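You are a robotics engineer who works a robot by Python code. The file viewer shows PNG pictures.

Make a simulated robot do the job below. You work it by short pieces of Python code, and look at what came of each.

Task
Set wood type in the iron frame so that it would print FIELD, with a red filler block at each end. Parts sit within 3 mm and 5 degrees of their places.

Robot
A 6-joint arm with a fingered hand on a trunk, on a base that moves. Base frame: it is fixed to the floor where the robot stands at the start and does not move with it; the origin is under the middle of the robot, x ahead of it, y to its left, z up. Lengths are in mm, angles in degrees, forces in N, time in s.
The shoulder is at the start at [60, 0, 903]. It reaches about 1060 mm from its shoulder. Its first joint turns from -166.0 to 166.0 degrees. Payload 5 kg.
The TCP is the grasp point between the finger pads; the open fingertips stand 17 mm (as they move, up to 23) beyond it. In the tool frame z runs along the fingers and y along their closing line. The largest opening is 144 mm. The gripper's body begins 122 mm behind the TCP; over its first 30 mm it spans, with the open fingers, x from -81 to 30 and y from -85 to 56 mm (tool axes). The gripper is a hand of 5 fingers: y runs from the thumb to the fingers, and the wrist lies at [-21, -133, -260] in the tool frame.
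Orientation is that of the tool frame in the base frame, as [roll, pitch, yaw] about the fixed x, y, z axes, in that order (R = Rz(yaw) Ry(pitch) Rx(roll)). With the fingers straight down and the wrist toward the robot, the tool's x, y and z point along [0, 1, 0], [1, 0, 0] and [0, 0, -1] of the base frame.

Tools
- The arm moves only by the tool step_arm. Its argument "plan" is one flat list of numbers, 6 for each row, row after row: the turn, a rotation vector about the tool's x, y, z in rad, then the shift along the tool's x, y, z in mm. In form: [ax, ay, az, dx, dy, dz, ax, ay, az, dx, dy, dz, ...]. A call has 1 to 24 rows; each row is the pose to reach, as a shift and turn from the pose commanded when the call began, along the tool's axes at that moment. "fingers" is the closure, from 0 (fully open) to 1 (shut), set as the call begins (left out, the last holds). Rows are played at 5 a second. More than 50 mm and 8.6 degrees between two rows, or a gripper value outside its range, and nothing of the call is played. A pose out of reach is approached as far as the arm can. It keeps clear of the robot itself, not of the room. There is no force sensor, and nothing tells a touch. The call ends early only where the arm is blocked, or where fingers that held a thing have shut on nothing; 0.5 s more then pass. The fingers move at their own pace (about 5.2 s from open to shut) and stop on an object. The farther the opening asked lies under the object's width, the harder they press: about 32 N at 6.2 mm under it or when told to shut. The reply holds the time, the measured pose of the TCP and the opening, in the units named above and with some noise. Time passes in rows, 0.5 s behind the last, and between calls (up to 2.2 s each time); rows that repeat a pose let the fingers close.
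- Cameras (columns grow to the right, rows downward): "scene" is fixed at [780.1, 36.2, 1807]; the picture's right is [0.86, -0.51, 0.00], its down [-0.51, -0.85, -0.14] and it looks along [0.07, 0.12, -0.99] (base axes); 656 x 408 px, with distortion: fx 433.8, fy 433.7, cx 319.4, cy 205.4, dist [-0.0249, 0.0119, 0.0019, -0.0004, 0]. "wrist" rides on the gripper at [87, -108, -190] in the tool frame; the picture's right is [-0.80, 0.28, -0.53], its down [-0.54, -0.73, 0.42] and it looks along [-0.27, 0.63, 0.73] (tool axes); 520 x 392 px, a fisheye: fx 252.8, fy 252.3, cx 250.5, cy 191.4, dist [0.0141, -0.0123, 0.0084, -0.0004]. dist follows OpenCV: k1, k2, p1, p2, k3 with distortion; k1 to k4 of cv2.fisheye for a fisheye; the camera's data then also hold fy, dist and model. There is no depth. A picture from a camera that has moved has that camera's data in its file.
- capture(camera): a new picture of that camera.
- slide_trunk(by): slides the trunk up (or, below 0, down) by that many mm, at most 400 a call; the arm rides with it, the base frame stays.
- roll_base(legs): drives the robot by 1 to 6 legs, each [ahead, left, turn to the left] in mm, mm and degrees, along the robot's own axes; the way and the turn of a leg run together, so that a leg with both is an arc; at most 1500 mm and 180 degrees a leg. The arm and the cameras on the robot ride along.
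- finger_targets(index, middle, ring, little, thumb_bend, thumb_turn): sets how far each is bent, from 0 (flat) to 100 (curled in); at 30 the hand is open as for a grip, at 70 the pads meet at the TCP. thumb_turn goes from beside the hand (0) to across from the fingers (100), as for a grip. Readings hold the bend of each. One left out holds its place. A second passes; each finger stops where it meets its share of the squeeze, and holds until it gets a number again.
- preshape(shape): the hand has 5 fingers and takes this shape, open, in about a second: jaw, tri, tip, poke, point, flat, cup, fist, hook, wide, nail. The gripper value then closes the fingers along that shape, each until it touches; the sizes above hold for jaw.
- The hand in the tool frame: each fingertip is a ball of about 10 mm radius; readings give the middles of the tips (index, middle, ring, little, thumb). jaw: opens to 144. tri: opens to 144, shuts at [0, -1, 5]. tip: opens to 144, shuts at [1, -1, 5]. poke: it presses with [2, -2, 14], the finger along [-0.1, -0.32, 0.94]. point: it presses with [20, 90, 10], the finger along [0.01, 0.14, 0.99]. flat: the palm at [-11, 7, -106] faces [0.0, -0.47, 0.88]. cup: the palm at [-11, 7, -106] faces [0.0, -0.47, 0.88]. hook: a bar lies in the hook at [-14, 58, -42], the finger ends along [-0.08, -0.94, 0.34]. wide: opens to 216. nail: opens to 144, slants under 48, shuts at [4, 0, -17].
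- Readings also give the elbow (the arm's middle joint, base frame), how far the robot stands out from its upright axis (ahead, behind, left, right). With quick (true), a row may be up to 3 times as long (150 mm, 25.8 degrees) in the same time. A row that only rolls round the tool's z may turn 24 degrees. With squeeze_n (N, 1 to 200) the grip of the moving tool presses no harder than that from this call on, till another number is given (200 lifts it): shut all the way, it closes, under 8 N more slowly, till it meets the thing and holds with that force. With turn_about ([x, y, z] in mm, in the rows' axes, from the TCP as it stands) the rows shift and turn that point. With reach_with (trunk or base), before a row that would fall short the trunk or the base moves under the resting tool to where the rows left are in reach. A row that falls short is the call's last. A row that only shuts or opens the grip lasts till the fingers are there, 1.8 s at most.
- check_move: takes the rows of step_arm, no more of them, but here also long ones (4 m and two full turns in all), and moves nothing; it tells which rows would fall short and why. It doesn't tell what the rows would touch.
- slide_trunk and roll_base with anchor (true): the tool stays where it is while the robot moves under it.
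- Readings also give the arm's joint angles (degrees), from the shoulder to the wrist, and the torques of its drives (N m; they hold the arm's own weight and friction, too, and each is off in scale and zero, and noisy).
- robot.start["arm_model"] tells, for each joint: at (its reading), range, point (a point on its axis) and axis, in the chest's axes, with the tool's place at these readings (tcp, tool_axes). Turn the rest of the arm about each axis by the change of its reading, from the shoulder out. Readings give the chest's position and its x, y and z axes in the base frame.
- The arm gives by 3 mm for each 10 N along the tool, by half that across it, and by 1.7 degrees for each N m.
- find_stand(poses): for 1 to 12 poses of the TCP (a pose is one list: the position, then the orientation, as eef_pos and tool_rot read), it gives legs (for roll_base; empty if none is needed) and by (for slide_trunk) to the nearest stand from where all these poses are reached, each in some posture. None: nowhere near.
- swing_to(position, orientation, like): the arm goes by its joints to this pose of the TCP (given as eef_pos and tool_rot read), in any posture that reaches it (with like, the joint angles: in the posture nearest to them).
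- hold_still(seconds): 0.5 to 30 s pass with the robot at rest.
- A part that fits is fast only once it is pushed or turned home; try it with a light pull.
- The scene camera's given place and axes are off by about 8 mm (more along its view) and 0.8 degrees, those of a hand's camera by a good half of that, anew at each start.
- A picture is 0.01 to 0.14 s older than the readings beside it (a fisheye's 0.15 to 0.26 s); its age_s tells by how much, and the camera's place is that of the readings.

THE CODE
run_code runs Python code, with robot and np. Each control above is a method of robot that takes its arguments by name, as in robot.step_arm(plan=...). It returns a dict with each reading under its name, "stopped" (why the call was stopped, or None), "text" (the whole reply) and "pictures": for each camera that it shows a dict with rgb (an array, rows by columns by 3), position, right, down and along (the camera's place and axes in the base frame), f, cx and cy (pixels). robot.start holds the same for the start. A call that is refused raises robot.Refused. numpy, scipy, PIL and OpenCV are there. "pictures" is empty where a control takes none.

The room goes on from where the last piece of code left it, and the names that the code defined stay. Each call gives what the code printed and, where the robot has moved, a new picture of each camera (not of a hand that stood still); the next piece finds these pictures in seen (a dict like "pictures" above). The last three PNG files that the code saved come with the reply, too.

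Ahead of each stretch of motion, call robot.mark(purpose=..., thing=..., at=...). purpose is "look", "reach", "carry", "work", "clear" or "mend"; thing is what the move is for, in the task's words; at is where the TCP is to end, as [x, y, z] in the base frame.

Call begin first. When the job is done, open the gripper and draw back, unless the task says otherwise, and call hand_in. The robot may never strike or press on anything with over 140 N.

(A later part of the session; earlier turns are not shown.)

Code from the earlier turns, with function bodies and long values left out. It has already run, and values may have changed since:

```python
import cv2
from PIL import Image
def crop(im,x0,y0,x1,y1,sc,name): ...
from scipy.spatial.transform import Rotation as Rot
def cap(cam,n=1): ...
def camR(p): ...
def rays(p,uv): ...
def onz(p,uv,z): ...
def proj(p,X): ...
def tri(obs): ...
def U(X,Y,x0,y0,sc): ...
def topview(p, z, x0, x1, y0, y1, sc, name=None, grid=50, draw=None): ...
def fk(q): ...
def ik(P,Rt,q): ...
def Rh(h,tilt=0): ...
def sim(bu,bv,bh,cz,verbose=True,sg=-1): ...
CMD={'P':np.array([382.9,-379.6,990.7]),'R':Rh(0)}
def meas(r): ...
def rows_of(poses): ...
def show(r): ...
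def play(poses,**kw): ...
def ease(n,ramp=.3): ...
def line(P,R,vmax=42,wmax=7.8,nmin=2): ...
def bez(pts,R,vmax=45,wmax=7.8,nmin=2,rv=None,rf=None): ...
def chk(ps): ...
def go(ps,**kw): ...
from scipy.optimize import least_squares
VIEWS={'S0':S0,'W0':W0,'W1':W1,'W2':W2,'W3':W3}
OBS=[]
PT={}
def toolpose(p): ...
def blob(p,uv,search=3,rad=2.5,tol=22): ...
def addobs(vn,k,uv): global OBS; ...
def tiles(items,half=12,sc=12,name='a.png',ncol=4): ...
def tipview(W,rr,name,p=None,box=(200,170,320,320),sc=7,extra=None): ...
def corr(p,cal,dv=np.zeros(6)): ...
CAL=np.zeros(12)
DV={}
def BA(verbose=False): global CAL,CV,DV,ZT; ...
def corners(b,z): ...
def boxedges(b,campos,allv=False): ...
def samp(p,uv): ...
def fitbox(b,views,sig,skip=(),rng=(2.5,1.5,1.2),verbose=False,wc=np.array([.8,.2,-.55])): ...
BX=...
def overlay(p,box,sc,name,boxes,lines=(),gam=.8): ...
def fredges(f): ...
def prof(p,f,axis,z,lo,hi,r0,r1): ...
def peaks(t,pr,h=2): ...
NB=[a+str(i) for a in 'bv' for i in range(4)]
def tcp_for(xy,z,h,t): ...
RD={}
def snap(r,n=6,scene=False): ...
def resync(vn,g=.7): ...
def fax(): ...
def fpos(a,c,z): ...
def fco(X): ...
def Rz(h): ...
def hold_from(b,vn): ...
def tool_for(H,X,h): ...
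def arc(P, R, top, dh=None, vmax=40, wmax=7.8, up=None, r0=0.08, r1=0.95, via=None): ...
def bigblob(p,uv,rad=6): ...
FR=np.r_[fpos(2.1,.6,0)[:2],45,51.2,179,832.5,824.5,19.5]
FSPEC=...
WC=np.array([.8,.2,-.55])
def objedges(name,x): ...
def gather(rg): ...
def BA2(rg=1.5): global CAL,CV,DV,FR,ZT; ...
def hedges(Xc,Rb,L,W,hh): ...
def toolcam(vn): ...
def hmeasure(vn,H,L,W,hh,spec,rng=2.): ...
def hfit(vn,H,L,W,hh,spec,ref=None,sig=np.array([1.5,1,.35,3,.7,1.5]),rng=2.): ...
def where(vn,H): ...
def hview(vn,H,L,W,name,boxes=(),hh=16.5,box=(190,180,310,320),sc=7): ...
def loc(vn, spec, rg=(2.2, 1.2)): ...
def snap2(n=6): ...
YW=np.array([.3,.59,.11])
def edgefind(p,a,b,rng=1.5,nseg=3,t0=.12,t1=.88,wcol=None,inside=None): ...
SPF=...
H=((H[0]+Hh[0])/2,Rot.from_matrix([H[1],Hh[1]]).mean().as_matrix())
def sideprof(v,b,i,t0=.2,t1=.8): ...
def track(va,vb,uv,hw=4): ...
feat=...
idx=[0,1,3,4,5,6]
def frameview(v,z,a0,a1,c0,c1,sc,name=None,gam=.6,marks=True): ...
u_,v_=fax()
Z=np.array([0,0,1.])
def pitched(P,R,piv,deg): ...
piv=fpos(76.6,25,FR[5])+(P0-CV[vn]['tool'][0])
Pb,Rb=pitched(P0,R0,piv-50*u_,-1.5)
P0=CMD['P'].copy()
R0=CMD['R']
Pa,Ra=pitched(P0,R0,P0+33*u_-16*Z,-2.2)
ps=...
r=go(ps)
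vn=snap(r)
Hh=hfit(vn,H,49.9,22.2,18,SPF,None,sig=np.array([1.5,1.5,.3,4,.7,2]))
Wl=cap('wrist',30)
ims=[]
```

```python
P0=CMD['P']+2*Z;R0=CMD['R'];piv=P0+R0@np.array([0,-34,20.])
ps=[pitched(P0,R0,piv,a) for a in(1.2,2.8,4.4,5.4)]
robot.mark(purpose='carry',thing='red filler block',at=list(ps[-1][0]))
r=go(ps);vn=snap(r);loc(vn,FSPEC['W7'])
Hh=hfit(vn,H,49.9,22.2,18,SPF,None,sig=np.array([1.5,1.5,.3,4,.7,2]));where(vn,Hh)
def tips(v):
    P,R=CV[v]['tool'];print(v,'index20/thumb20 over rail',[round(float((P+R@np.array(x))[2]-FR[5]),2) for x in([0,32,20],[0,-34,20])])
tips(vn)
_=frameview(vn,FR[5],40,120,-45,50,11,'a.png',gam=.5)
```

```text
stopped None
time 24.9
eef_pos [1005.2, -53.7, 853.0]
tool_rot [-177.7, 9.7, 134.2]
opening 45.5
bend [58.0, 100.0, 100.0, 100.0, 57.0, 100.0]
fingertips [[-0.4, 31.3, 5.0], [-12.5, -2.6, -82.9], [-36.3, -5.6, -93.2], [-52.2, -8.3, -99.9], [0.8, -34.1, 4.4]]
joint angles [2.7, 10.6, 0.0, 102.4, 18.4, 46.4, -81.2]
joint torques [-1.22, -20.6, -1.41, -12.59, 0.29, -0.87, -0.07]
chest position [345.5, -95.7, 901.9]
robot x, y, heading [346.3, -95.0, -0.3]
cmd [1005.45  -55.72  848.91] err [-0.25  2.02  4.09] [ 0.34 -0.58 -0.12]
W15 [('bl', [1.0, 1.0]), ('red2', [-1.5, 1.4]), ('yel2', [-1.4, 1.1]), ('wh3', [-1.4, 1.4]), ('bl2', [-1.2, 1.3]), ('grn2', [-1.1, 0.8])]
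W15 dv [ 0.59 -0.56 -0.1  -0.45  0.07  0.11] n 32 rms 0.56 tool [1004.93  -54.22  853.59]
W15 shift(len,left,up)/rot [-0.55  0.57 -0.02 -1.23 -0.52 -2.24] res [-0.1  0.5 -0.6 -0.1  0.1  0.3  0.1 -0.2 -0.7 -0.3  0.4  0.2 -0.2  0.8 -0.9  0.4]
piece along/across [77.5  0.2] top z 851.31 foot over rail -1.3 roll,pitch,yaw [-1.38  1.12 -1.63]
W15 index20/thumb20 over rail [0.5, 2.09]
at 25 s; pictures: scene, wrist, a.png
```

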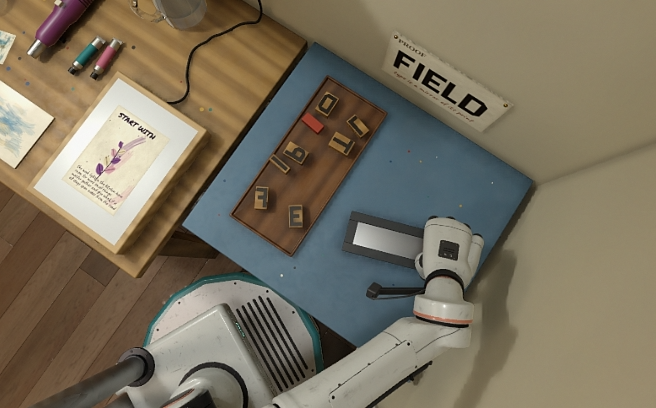

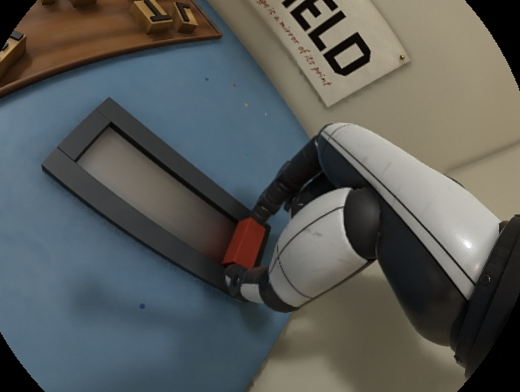

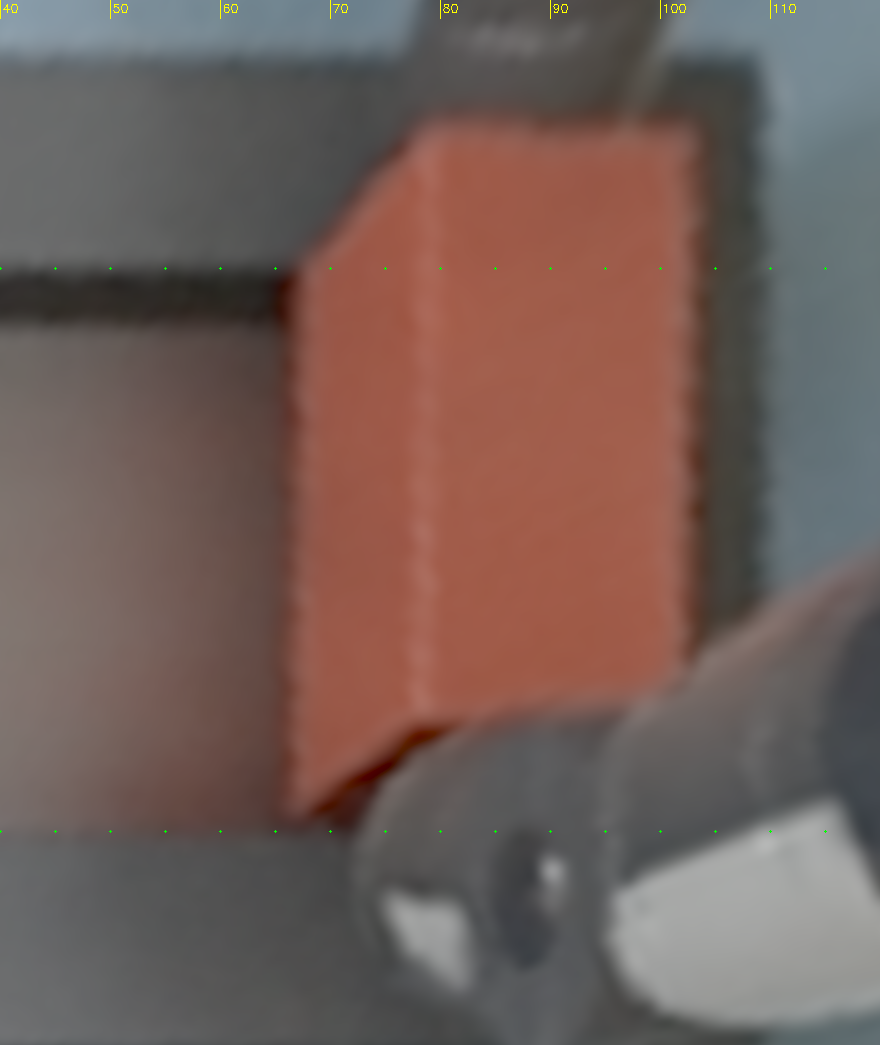

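```python
Rl=Rz(.5)@RD['W12']['cmd']['R'];Pt=RD['W10']['cmd']['P']-3*v_-.1*u_;Pt[2]=850.8
Rm=Rot.from_matrix([CMD['R'],Rl]).mean().as_matrix()
ps=[(np.r_[CMD['P'][:2]*.7+Pt[:2]*.3,854.6],Rm),(np.r_[Pt[:2],854.8],Rl),(np.r_[Pt[:2],853.2],Rl),(Pt,Rl)]
robot.mark(purpose='carry',thing='red filler block',at=list(Pt))
r=go(ps);vn=snap(r);loc(vn,FSPEC['W7'])
Hh=hfit(vn,H,49.9,22.2,18,SPF,None,sig=np.array([1.5,1.5,.3,4,.7,2]));where(vn,Hh);tips(vn)
_=frameview(vn,FR[5],40,120,-45,50,11,'a.png',gam=.5)
```

```text
stopped None
time 25.9
eef_pos [1001.6, -51.4, 853.5]
tool_rot [179.9, 9.7, 134.3]
opening 44.9
bend [57.0, 100.0, 100.0, 100.0, 57.0, 100.0]
fingertips [[0.4, 31.9, 6.5], [-12.5, -2.6, -82.9], [-36.3, -5.6, -93.2], [-52.2, -8.3, -99.9], [0.8, -34.1, 4.4]]
joint angles [3.5, 9.2, 0.0, 105.1, 23.8, 44.8, -85.9]
joint torques [-1.93, -24.47, -1.44, -14.8, 1.01, -0.69, 0.04]
chest position [345.8, -95.7, 901.9]
robot x, y, heading [346.3, -95.0, -0.3]
cmd [1002.24  -52.86  850.8 ] err [-0.64  1.46  2.7 ] [-0.27 -0.01 -0.12]
W16 [('bl', [-0.2, 0.4]), ('red2', [-0.7, 0.5]), ('yel2', [-0.7, 0.3]), ('wh3', [-0.6, 0.5]), ('bl2', [-0.5, 0.2]), ('grn2', [-0.5, -0.2])]
W16 dv [ 0.16 -0.12 -0.03  0.27 -0.06  0.1 ] n 32 rms 0.59 tool [1001.67  -51.67  852.98]
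W16 shift(len,left,up)/rot [-0.55  0.65 -0.06 -1.15 -0.3  -2.23] res [-0.2  0.7 -0.2 -0.3  0.2  0.3  0.7 -0.  -0.8  0.1 -0.   0.4 -0.1  0.8 -0.5  0.3]
piece along/across [73.31 -0.21] top z 850.66 foot over rail -1.94 roll,pitch,yaw [-1.33 -0.39 -1.04]
W16 index20/thumb20 over rail [0.85, 0.45]
at 26 s; pictures: scene, wrist, a.png
```

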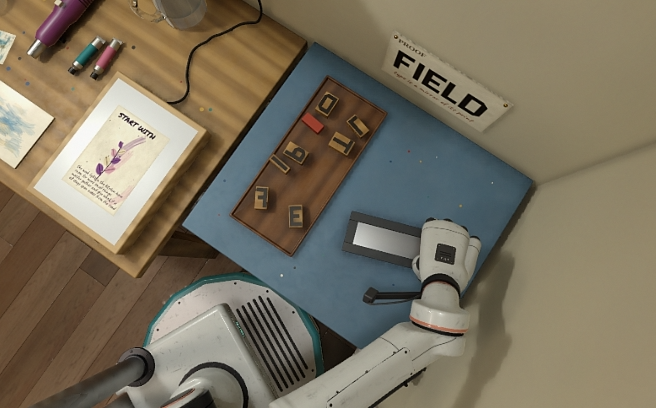

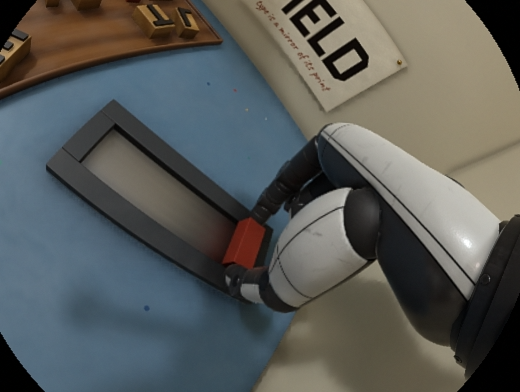

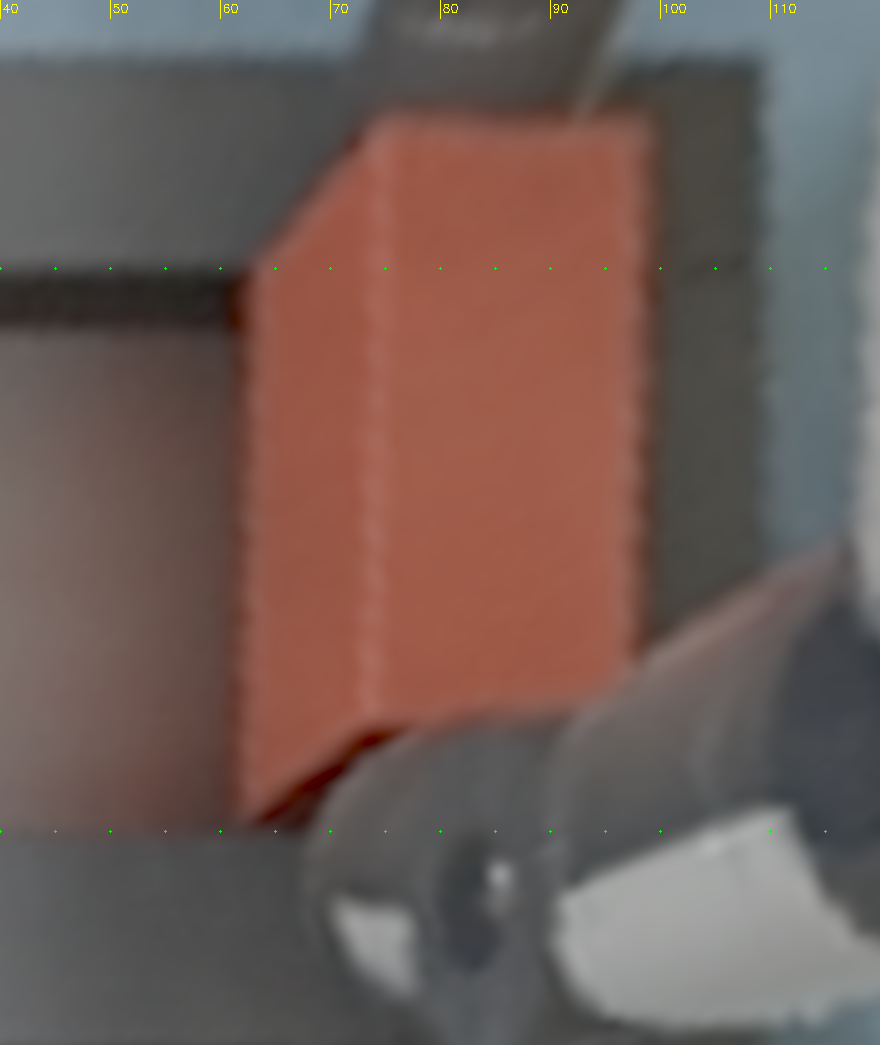

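```python
P=CMD['P']+1.5*Z;R=CMD['R']
robot.mark(purpose='clear',thing='red filler block',at=list(P))
r=play([(P,R)]*3,fingers=0.60);vn=snap(r);loc(vn,FSPEC['W7']);tips(vn)
_=frameview(vn,FR[5],40,120,-45,50,11,'a.png',gam=.5)
tipview(VIEWS[vn],r,'b.png',p=None)
```

```text
stopped None
time 26.9
eef_pos [1000.1, -51.3, 852.1]
tool_rot [179.8, 9.6, 134.3]
opening 56.1
bend [54.0, 98.0, 100.0, 100.0, 55.0, 100.0]
fingertips [[0.3, 37.5, 5.7], [-11.9, -4.8, -77.3], [-35.5, -8.7, -91.2], [-53.2, -9.3, -98.8], [0.0, -40.0, 3.7]]
joint angles [3.5, 9.2, 0.0, 105.2, 23.9, 44.9, -86.0]
joint torques [-1.26, -25.05, -1.36, -15.84, 1.34, -0.88, -0.04]
chest position [345.9, -95.7, 901.8]
robot x, y, heading [346.3, -95.0, -0.3]
cmd [1002.24  -52.86  852.3 ] err [-2.14  1.56 -0.2 ] [-0.13 -0.01 -0.11]
W17 [('bl', [-0.5, 0.3]), ('red2', [-0.9, 0.3]), ('yel2', [-0.8, 0.2]), ('bl2', [-0.7, 0.3]), ('grn2', [-0.7, 0.4])]
W17 dv [ 0.06 -0.08 -0.06  0.45  0.04  0.64] n 32 rms 0.47 tool [1000.8   -51.51  852.75]
W17 index20/thumb20 over rail [0.6, 0.25]
at 27 s; pictures: scene, wrist, a.png, b.png
```

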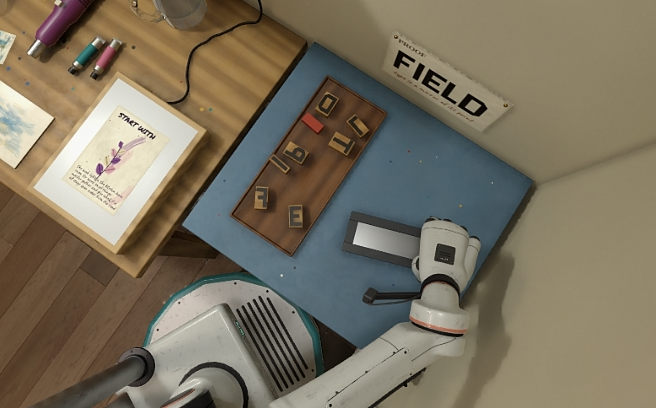

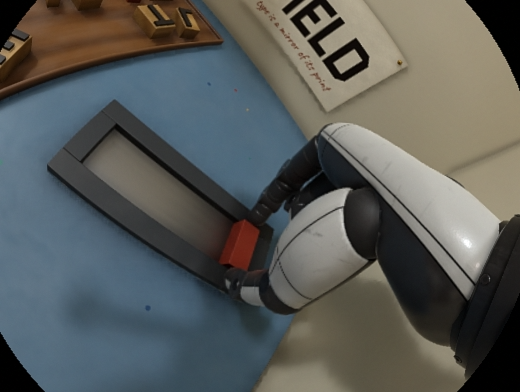

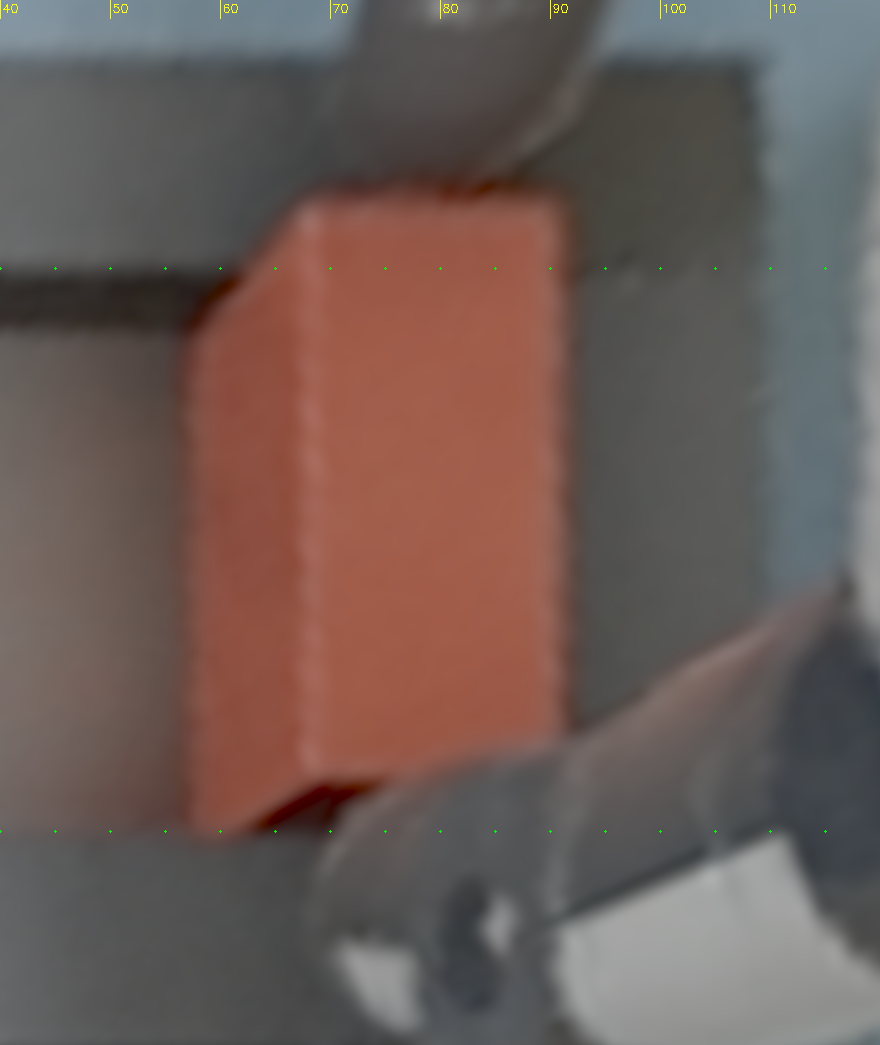

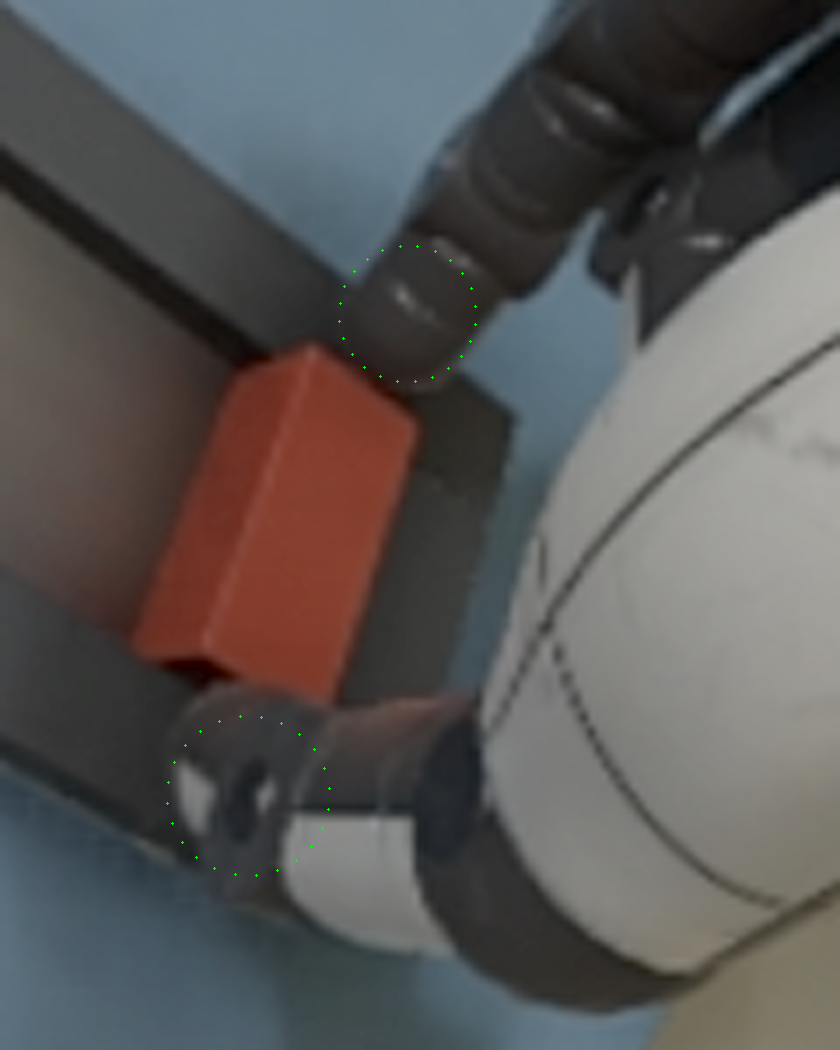

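```python
ZTOP=843.6
for k,vs in {'F':['W3','W4','W5','W6'],'I':['S0','W3','W4','W5'],'E':['S0','W3'],'L':['S0','W7'],'D':['S0'],'f2':['S0','W3','W4','W5']}.items():
    b=BX[k].copy();b[3]=50.2;b[5]=ZTOP;b[6]=ZTOP-18.7
    BX[k],e=fitbox(b,[CV[v] for v in vs],np.array([9,9,9,.3,9,.3,5.]),skip=NB,rng=(1.5,1.2));print(k,BX[k],round(e,2))
G=np.array([-1.2,.8,10.])
P,R=tcp_for(BX['F'][:2],ZTOP-4.6,BX['F'][2],-10)
ps=arc(P,R,915,vmax=46);print(len(ps),chk(ps),P,[np.round(p[0]) for p in ps])
```

```text
F [747.64 235.    56.38  49.85  28.34 843.74 824.9 ] 0.43
I [820.11 282.03 107.99  50.93  16.05 843.75 824.9 ] 0.66
E [ 791.53  161.11 -118.65   50.31   30.38  843.52  824.9 ] 0.32
L [1016.41  267.59  -80.13   50.32   26.71  843.71  824.9 ] 0.36
D [983.31 348.44  26.61  50.27  35.76 843.6  824.9 ] 0.17
f2 [932.41 326.57 107.83  49.8   21.95 843.16 824.9 ] 0.43
13 every row is in reach [744.76 235.95 848.64] [array([1002.,  -53.,  864.]), array([997., -47., 885.]), array([977., -24., 900.]), array([948.,   8., 907.]), array([917.,  42., 910.]), array([887.,  77., 911.]), array([856., 111., 911.]), array([826., 145., 909.]), array([795., 179., 905.]), array([767., 211., 897.]), array([749., 232., 881.]), array([745., 236., 860.]), array([745., 236., 849.])]
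at 27 s; pictures: scene, wrist
```

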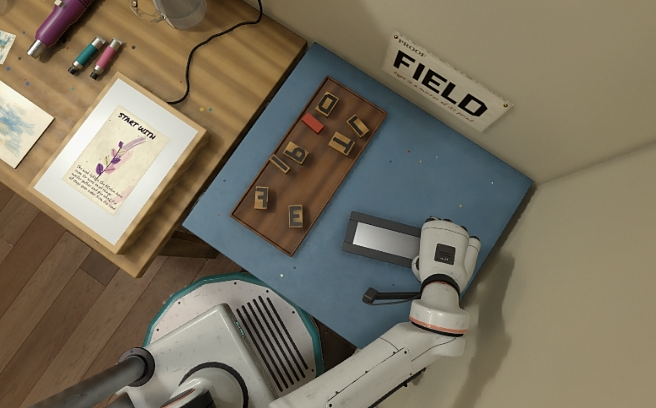

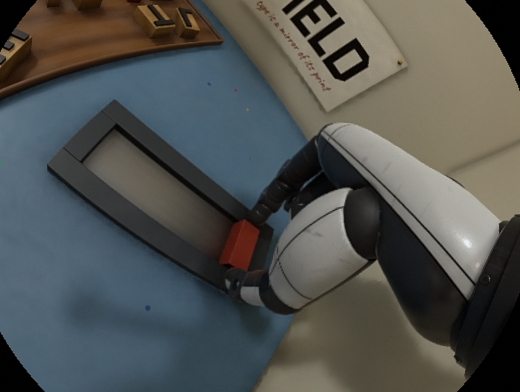

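```python
CMD['P']=CMD['P']-.7*v_+.3*Z
ps=arc(P,R,915,vmax=46)
robot.mark(purpose='reach',thing='wood type F',at=list(P))
r=go(ps,fingers=0.56);vn=snap(r)
def loctray(vn,names,rg=(2.5,1.3)):
    W=VIEWS[vn];d=np.zeros(6);ob=[o for o in OBS if o[0]==vn]
    for g in (None,)+tuple(rg):
        c=corr(W,CAL,d);ms=[]
        if g:
            for name in names:
                b=BX[name];E=objedges(name,b)
                for i in range(4):
                    A,B=E['t%d'%i];m_=(A+B)/2;n=m_-[b[0],b[1],b[5]];n/=np.linalg.norm(n);dd=c['position']-m_
                    if name[0]!='f' and n@dd/dd[2]<-.35: continue
                    for t,uv,nn,gg in edgefind(c,A,B,g,3 if i%2==0 else 2,.18,.82,WC,np.array([b[0],b[1],b[5]])):
                        if gg>6 and not HM[int(uv[1]),int(uv[0])]: ms.append((A*(1-t)+B*t,uv,nn))
        def res(x):
            c=corr(W,CAL,x);o=[x/np.array([.12]*3+[.5]*3)]
            if ob:o.append(((proj(c,[PT[q[1]] for q in ob])-[q[2] for q in ob])/.25).ravel())
            if ms:o.append(((proj(c,[m[0] for m in ms])-[m[1] for m in ms])*[m[2] for m in ms]).sum(1)/.5)
            return np.concatenate(o)
        R_=least_squares(res,d,loss='soft_l1');d=R_.x
    DV[vn]=d;CV[vn]=corr(W,CAL,d);print(vn,'dv',d,'n',len(ms),'rms',np.sqrt(np.mean(R_.fun[6:]**2)).round(2),'tool',CV[vn]['tool'][0],'-cmd',CV[vn]['tool'][0]-CMD['P'])
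HM=np.zeros((392,520),np.uint8);cv2.fillPoly(HM,[np.array([[246,212],[290,150],[325,118],[400,135],[520,205],[520,392],[440,392],[385,300],[370,275],[295,322],[235,310],[218,290],[222,268],[245,258],[268,262],[275,228],[258,230]])],1)
loctray(vn,['F','I','P','T','f2','L'])
print(hold_from(BX['F'],vn))
overlay(CV[vn],(150,130,330,330),5,'a.png',[BX[k] for k in BX if k!='f1'])
```

```text
stopped None
time 30.7
eef_pos [742.4, 236.9, 848.9]
tool_rot [-179.8, 10.0, 146.4]
opening 62.9
bend [52.0, 93.0, 95.0, 96.0, 52.0, 100.0]
fingertips [[-0.2, 41.8, 6.1], [-11.9, -5.0, -66.9], [-35.4, -9.4, -77.5], [-51.7, -11.0, -88.0], [-0.7, -42.5, 4.2]]
joint angles [-44.2, -13.6, 0.0, 129.9, -8.1, 29.7, -22.9]
joint torques [-0.73, -16.81, -1.4, -17.73, 0.14, -2.79, 0.0]
chest position [344.4, -96.2, 902.5]
robot x, y, heading [346.3, -95.0, -0.3]
cmd [744.76 235.95 848.64] err [-2.36  0.95  0.26] [-0.16  0.11 -0.01]
W18 [('yel', [0.3, -0.3]), ('wh2', [0.4, -0.6]), ('red', [0.2, -1.9]), ('blue', [-0.0, -1.6]), ('yel2', [0.5, -0.7])]
W18 dv [ 0.01  0.11  0.03  0.01 -1.52 -0.23] n 3 rms 0.48 tool [743.55 235.96 848.85] -cmd [-1.21  0.01  0.21]
(array([-3.  ,  1.47,  5.71]), array([[-0.  ,  0.98, -0.17],
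       [ 1.  ,  0.  , -0.  ],
       [-0.  , -0.17, -0.98]]))
at 31 s; pictures: scene, wrist, a.png
```

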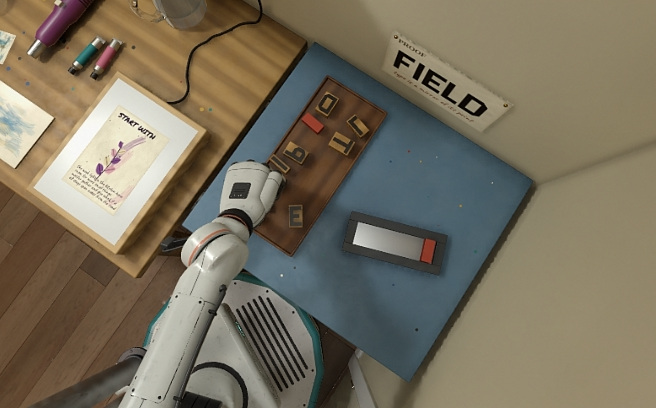

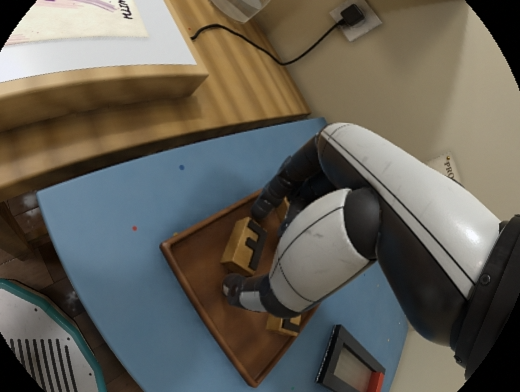

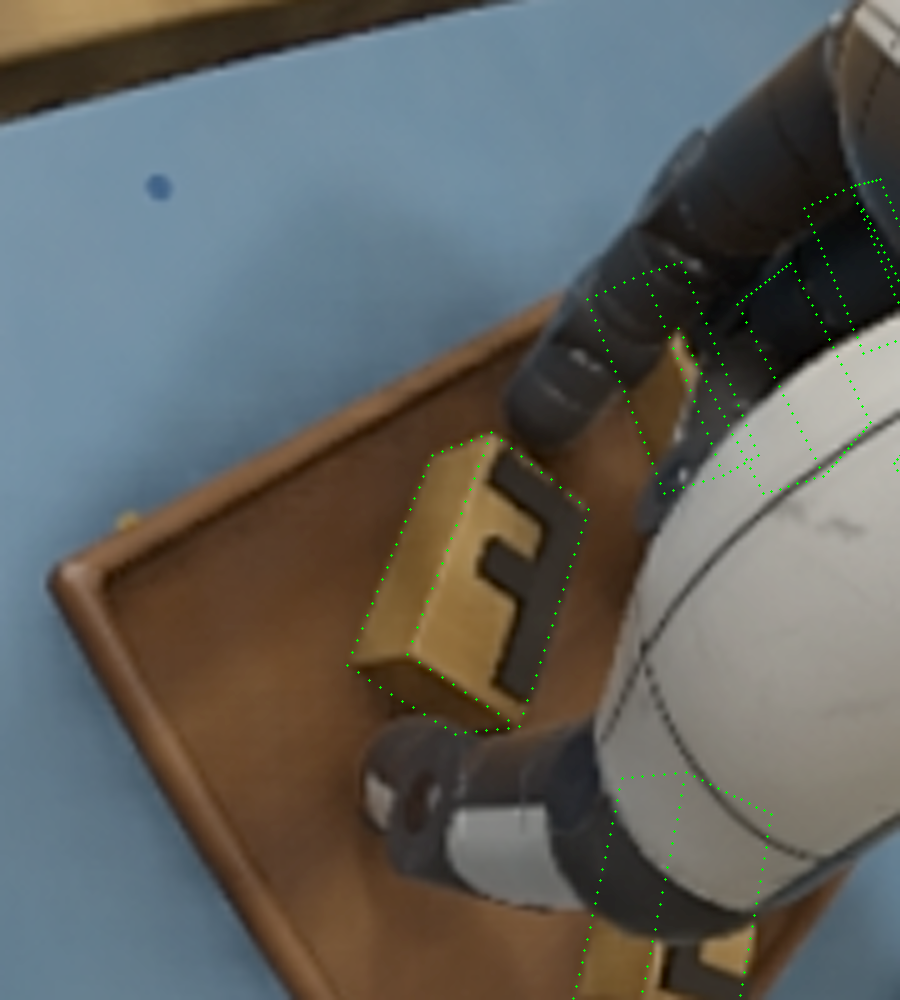

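```python
def scene(n=6): return corr(cap('scene',n),CAL)
Sc=scene();_=frameview(Sc,842.3,-120,120,-55,55,5,'b.png',gam=.8)
SPL={'t0':(.1,.9,4,YW*1.7),'t1':(.08,.3,1,YW*1.7),'b0':(.1,.9,4,YW*1.7),'v0':(.2,.8,1,YW*1.7),'v1':(.2,.8,2,YW*1.7)}
Hg=hold_from(BX['F'],vn);vg=vn;Wd=28.2
SG=np.array([1.5,1.5,.3,4,.7,2])
Hg2=hfit(vg,Hg,50,Wd,18.6,SPL,None,sig=SG)
r=play([(CMD['P'],CMD['R'])]*2,fingers=1.0,squeeze_n=10)
vn=snap(r);loctray(vn,[]);H=hfit(vn,Hg,50,Wd,18.6,SPL,None,sig=SG,rng=2.5)
hview(vn,H,50,Wd,'a.png',hh=18.6)
```

```text
W18 shift(len,left,up)/rot [ 0.07  0.01 -0.02 -0.83  0.87 -0.13] res [-0.6  0.4 -0.1  0.1  0.6  0.4 -0.1 -0.9  0.1  0.4  0.2 -0.6]
stopped None
time 32.4
eef_pos [742.8, 236.6, 849.3]
tool_rot [-179.8, 10.0, 146.4]
opening 45.7
bend [57.0, 98.0, 99.0, 100.0, 57.0, 100.0]
fingertips [[0.1, 32.0, 4.9], [-11.8, -6.0, -77.9], [-35.1, -9.0, -88.4], [-51.1, -9.9, -95.6], [0.0, -33.5, 4.4]]
joint angles [-44.1, -13.6, 0.0, 129.8, -8.1, 29.7, -23.1]
joint torques [-1.39, -16.29, -1.49, -17.45, 0.08, -2.88, -0.01]
chest position [344.4, -96.3, 902.5]
robot x, y, heading [346.3, -95.0, -0.3]
cmd [744.76 235.95 848.64] err [-1.96  0.65  0.66] [-0.16  0.11 -0.01]
W19 [('yel', [0.2, -0.9]), ('red', [0.1, -2.2]), ('blue', [0.0, -1.8]), ('red2', [0.0, -0.8]), ('yel2', [-0.2, -0.6]), ('wh3', [-0.1, -0.2])]
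W19 dv [ 0.01 -0.    0.03 -0.03 -1.7  -0.21] n 0 rms 0.71 tool [743.89 235.46 849.3 ] -cmd [-0.87 -0.49  0.66]
W19 shift(len,left,up)/rot [-2.01  1.13 -0.06 -0.73  0.72 -0.06] res [ 0.2  0.  -0.6 -0.   3.   0.1  0.2 -1.  -0.4  0.4 -0.5 -0.6]
at 32 s; pictures: scene, wrist, b.png, a.png
```

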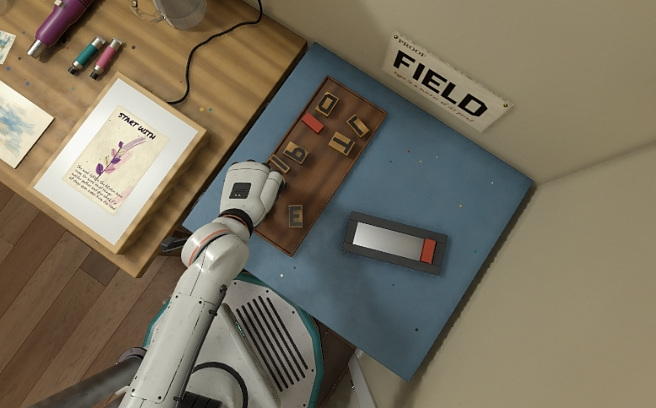

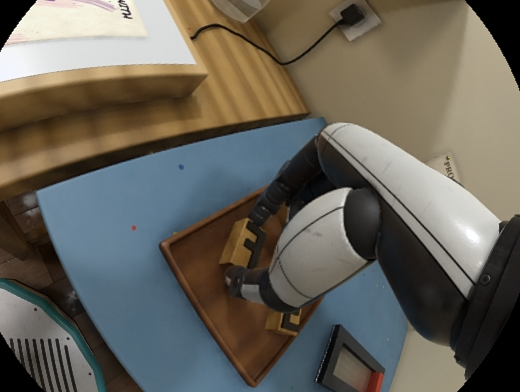

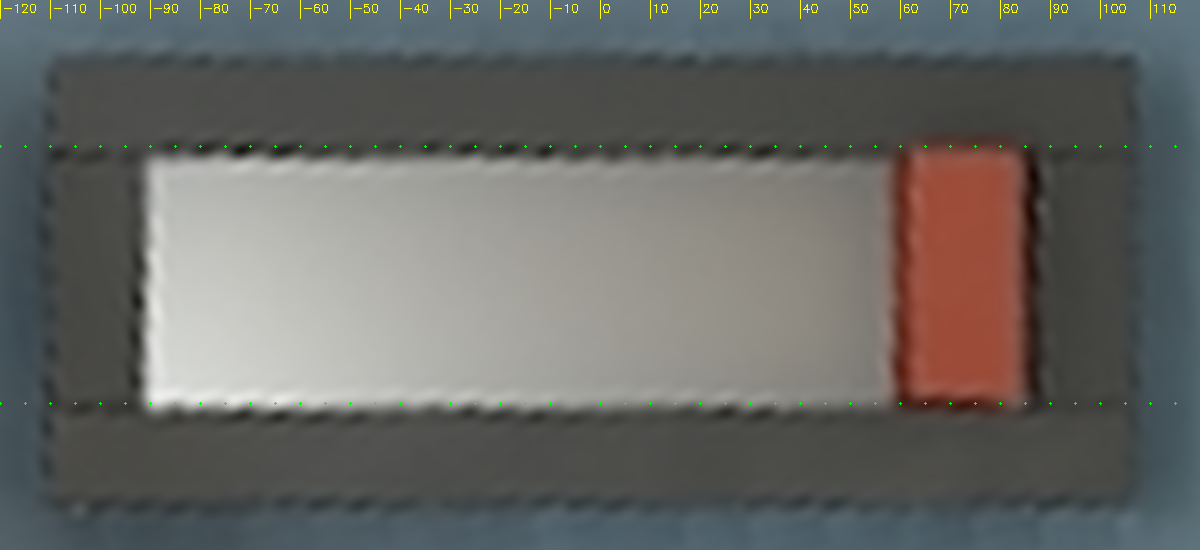

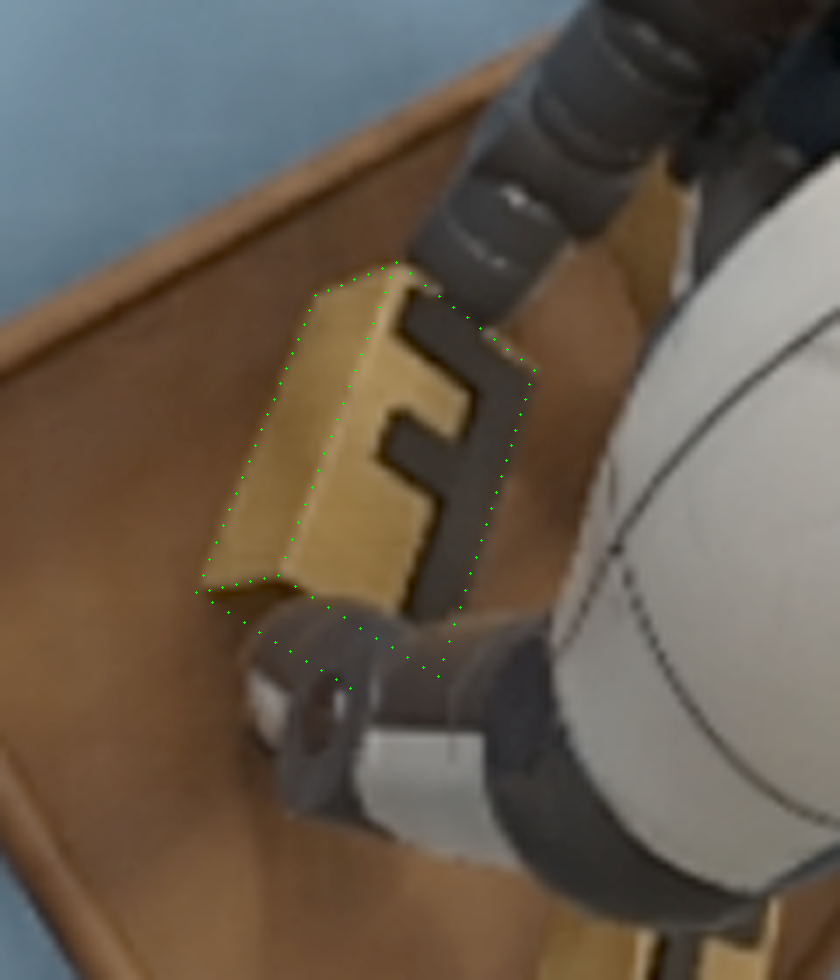

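```python
HH=18.6
def grabfit(name,vn,Wd,flip=0,spec=None):
    b=BX[name].copy();b[2]+=flip;Hg=hold_from(b,vn);sp=spec or SPL
    H=hfit(vn,Hg,50,Wd,HH,sp,None,sig=SG,rng=3);H=hfit(vn,H,50,Wd,HH,sp,None,sig=np.array([1.5,1.5,.1,2,.3,2]),rng=1.5);print('H',H[0]);return H
H=grabfit('F',vn,28.2)
P,R=tool_for(H,fpos(45.5,0,FR[5]+HH+2.5),FR[2])
robot.mark(purpose='carry',thing='wood type F',at=list(P+8*v_-5.5*Z))
r=go(arc(P,R,905));vn=snap(r)
def fspec(amax):
    t=(amax+90)/180;o=(min(amax+5,60)+109.5)/219
    return {'it0':(.2,.8,2),'ot0':(.3,.7,2),'it1':(.05,t,5),'ot1':(.05,o,5),'it3':(1-t,.95,6),'ib3':(1-t,.95,6),'ot3':(1-o,.95,6)}
loc(vn,fspec(22))
def where(vn,H):
    P,R=CV[vn]['tool'];X=P+R@H[0];B=X-HH*(R@H[1])[:,2];e=Rot.from_matrix(Rz(-FR[2])@R@H[1]).as_euler('xyz',degrees=True)
    print('top along/across',fco(X),'foot',fco(B),'foot over rail',round(B[2]-FR[5],2),'roll,pitch,yaw',e,'tool-cmd (far,left,up)',Rz(-FR[2])@(P-CMD['P']));tips(vn);return fco(B),e
SG2=np.array([1.5,1.5,.15,2,.4,2])
H=hfit(vn,H,50,Wd,HH,SPL,None,sig=SG2);w=where(vn,H)
hview(vn,H,50,Wd,'a.png',hh=HH)
```

```text
W19 shift(len,left,up)/rot [-1.95  0.3  -0.04 -0.81  0.57  0.06] res [ 0.3  0.  -0.7 -0.   2.4  0.2  0.2 -1.1 -0.3  0.3 -0.5 -0.7]
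W19 shift(len,left,up)/rot [-0.01  0.   -0.    0.05  0.07 -0.06] res [ 0.4 -0.1 -0.8 -0.   2.6 -0.   0.5 -0.7 -0.4  0.2 -0.9 -0.3]
H [-1.98 -0.2   6.03]
stopped None
time 36.0
eef_pos [980.7, -28.3, 859.3]
tool_rot [179.6, 9.6, 135.0]
opening 45.7
bend [57.0, 100.0, 100.0, 100.0, 57.0, 100.0]
fingertips [[0.1, 32.0, 4.9], [-11.9, -3.5, -82.8], [-35.4, -6.2, -92.8], [-52.9, -7.7, -100.3], [0.0, -33.5, 4.4]]
joint angles [1.2, 5.7, 0.0, 108.4, 23.4, 44.1, -83.7]
joint torques [-1.66, -25.64, -1.32, -16.99, 1.46, -1.15, 0.01]
chest position [345.8, -96.9, 902.0]
robot x, y, heading [346.3, -95.0, -0.3]
cmd [981.21 -30.19 859.34] err [-0.51  1.89 -0.04] [-0.31 -0.13  0.16]
W20 [('bl', [-1.7, -0.6]), ('red2', [-1.3, -0.5]), ('yel2', [-1.2, -0.7]), ('wh3', [-1.6, -0.4]), ('bl2', [-1.4, -0.6]), ('grn2', [-1.2, -0.4]), ('red3', [-0.7, -0.4]), ('grn3', [-0.9, -0.6])]
W20 dv [ 0.03 -0.05 -0.08  0.9  -0.97  0.71] n 32 rms 1.01 tool [981.39 -29.2  859.72]
W20 shift(len,left,up)/rot [-0.01  0.2  -0.01 -0.74  0.23 -0.03] res [ 0.1  0.  -0.8  0.2  2.5 -0.1  0.6 -0.5 -0.6  0.4 -0.4 -0.5]
top along/across [44.69  0.85] foot [45.02  0.76] foot over rail 2.89 roll,pitch,yaw [-0.99  0.28  0.05] tool-cmd (far,left,up) [0.83 0.57 0.38]
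W20 index20/thumb20 over rail [7.66, 7.12]
at 36 s; pictures: scene, wrist, a.png
```

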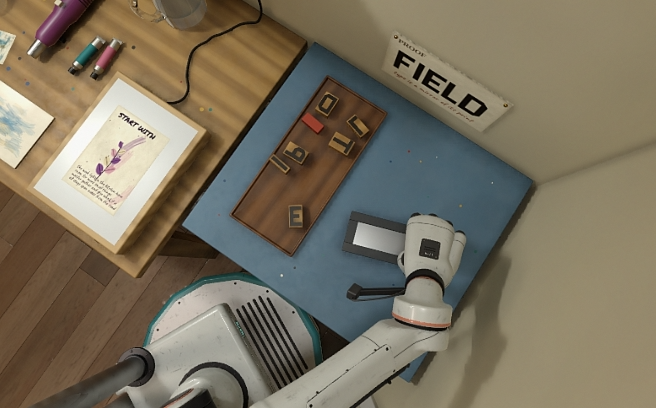

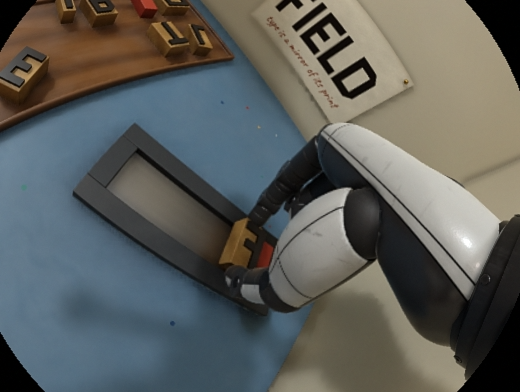

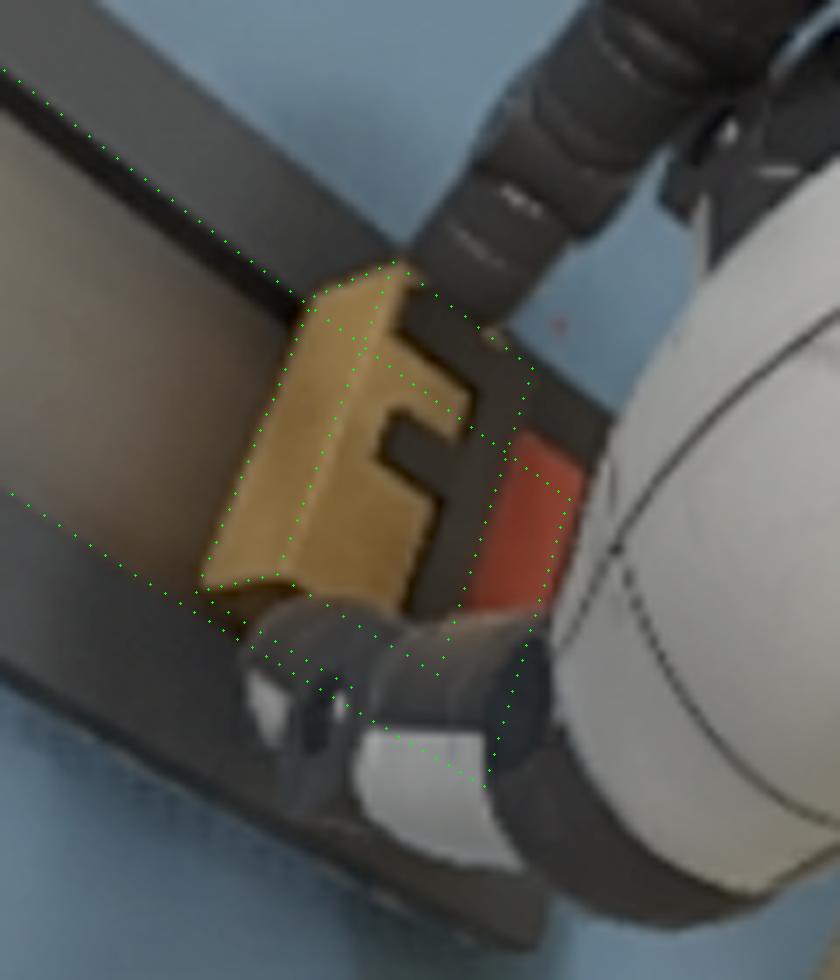

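```python
def setdown(w,drop,slide,name,dc=None,yaw=True,pre=0):
    (a,c),e=w;dc=-c*1.1 if dc is None else dc
    R=Rz(-e[2])@CMD['R'] if yaw else CMD['R'];P0=CMD['P']+dc*u_+pre*v_
    ps=[(P0-1.2*Z,R),(P0-(1.2+drop)/2*Z,R),(P0-drop*Z,R)]
    n=int(np.ceil(abs(slide)/3.))
    ps+=[(P0-drop*Z+slide*v_*f,R) for f in (ease(n+1) if n>1 else [1.] if n else [])]
    robot.mark(purpose='carry',thing=name,at=list(ps[-1][0]));return go(ps)
def force(vn,v0):
    q=np.array(RD[vn]['joint angles']);p,R,pts,axs=fk(q);dt=np.array(RD[vn]['joint torques'])-RD[v0]['joint torques']
    J=np.array([np.cross(axs[i],p-pts[i])/1000 for i in idx]);print('F far,left,up',Rz(-FR[2])@np.linalg.lstsq(J,-dt[idx],rcond=None)[0])
vh=vn
r=setdown(w,6.2,8.5,'wood type F');vn=snap(r);loc(vn,fspec(28));force(vn,vh)
H=hfit(vn,H,50,Wd,HH,SPL,None,sig=SG2);w=where(vn,H)
_=frameview(vn,FR[5],20,120,-45,50,10,'a.png',gam=.6)
```

```text
stopped None
time 37.8
eef_pos [986.5, -35.7, 853.2]
tool_rot [179.6, 9.5, 135.0]
opening 45.0
bend [57.0, 100.0, 100.0, 100.0, 57.0, 100.0]
fingertips [[0.1, 32.0, 4.9], [-11.9, -3.5, -82.8], [-35.4, -6.2, -92.8], [-52.9, -7.7, -100.3], [0.0, -33.5, 4.4]]
joint angles [2.1, 6.9, 0.0, 107.9, 24.5, 44.0, -85.4]
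joint torques [-1.13, -25.39, -1.45, -17.19, 1.44, -0.86, -0.03]
chest position [345.9, -97.0, 902.0]
robot x, y, heading [346.3, -95.0, -0.3]
cmd [986.61 -36.8  853.14] err [-0.11  1.1   0.06] [-0.24 -0.06  0.2 ]
W21 [('bl', [0.7, -0.1]), ('red2', [0.1, 0.8]), ('yel2', [-0.1, 0.2]), ('bl2', [0.2, 0.7]), ('grn2', [0.1, 0.5]), ('grn3', [1.6, 0.6])]
W21 dv [ 0.06  0.    0.01 -0.87  0.25  0.72] n 31 rms 0.7 tool [985.32 -35.61 853.13]
F far,left,up [0.33 0.55 0.16]
W21 shift(len,left,up)/rot [ 0.09 -0.24  0.    0.03  0.13  0.19] res [ 0.4 -0.3 -0.5 -0.   2.   0.   0.3 -0.4 -0.4  0.2 -1.8 -0. ]
top along/across [52.23 -0.8 ] foot [52.5  -0.93] foot over rail -3.71 roll,pitch,yaw [-0.82  0.4   0.28] tool-cmd (far,left,up) [-0.08  1.76 -0.01]
W21 index20/thumb20 over rail [1.06, 0.51]
at 38 s; pictures: scene, wrist, a.png
```

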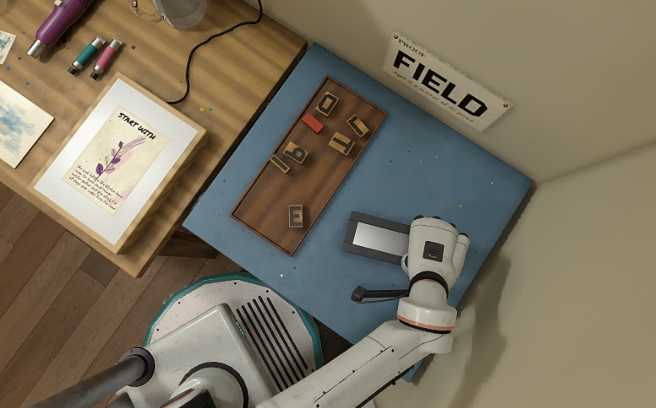

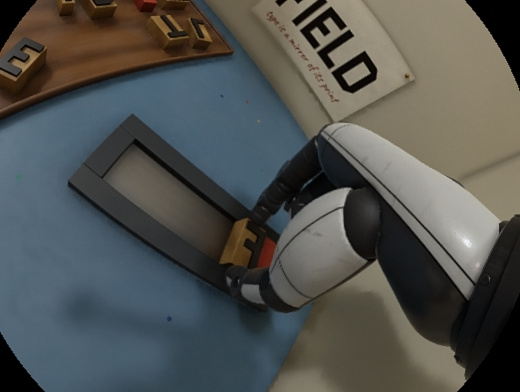

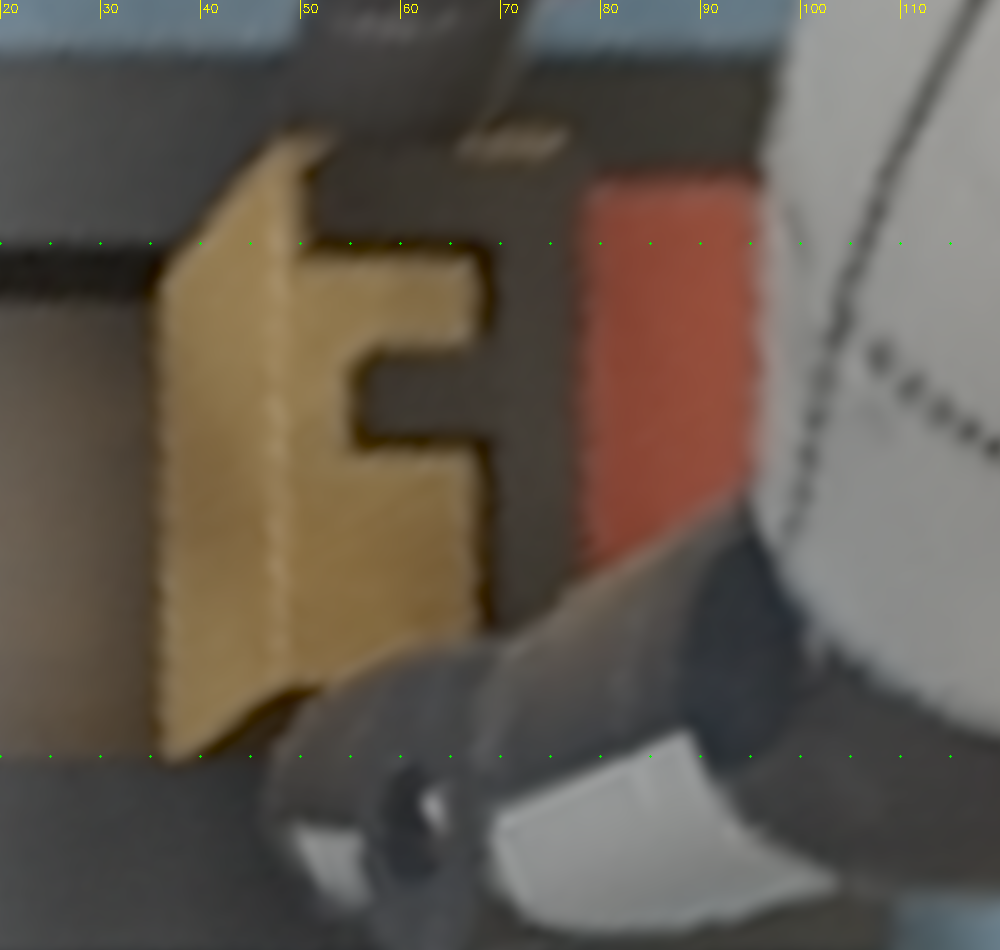

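```python
P=CMD['P']+1.6*v_+.3*u_;R=CMD['R']
robot.mark(purpose='carry',thing='wood type F',at=list(P))
r=go([(P,R)]);vn=snap(r);loc(vn,fspec(28));force(vn,vh)
H=hfit(vn,H,50,Wd,HH,SPL,None,sig=SG2);w=where(vn,H)
```

```text
stopped None
time 38.3
eef_pos [986.4, -36.4, 852.8]
tool_rot [179.6, 9.5, 135.0]
opening 45.0
bend [57.0, 100.0, 100.0, 100.0, 57.0, 100.0]
fingertips [[0.1, 32.0, 4.9], [-11.9, -3.5, -82.8], [-35.4, -6.2, -92.8], [-52.9, -7.7, -100.3], [0.0, -33.5, 4.4]]
joint angles [2.2, 7.0, 0.0, 107.7, 24.5, 44.1, -85.5]
joint torques [-0.3, -25.29, -1.33, -17.37, 1.04, -1.42, -0.07]
chest position [345.8, -96.9, 902.0]
robot x, y, heading [346.3, -95.0, -0.3]
cmd [987.95 -37.72 853.14] err [-1.55  1.32 -0.34] [-0.24 -0.06  0.2 ]
W22 [('bl', [1.1, -0.4]), ('red2', [-0.1, 0.3]), ('yel2', [0.1, 0.0]), ('wh3', [-0.4, 0.0]), ('bl2', [0.4, 0.2]), ('grn2', [0.0, -0.1]), ('grn3', [1.8, 0.2])]
W22 dv [ 0.04 -0.05 -0.08 -1.26 -0.2   0.48] n 31 rms 0.71 tool [985.74 -36.34 853.15]
F far,left,up [0.71 2.23 0.49]
W22 shift(len,left,up)/rot [ 0.02 -0.08  0.   -0.07  0.1   0.17] res [ 0.5 -0.4 -0.4 -0.1  1.9  0.1  0.5 -0.7 -0.4  0.1 -2.3 -0. ]
top along/across [53.12 -0.98] foot [53.42 -1.14] foot over rail -3.68 roll,pitch,yaw [-0.93  0.5   0.43] tool-cmd (far,left,up) [-0.59  2.54  0.01]
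W22 index20/thumb20 over rail [1.09, 0.54]
at 38 s; pictures: scene, wrist
```

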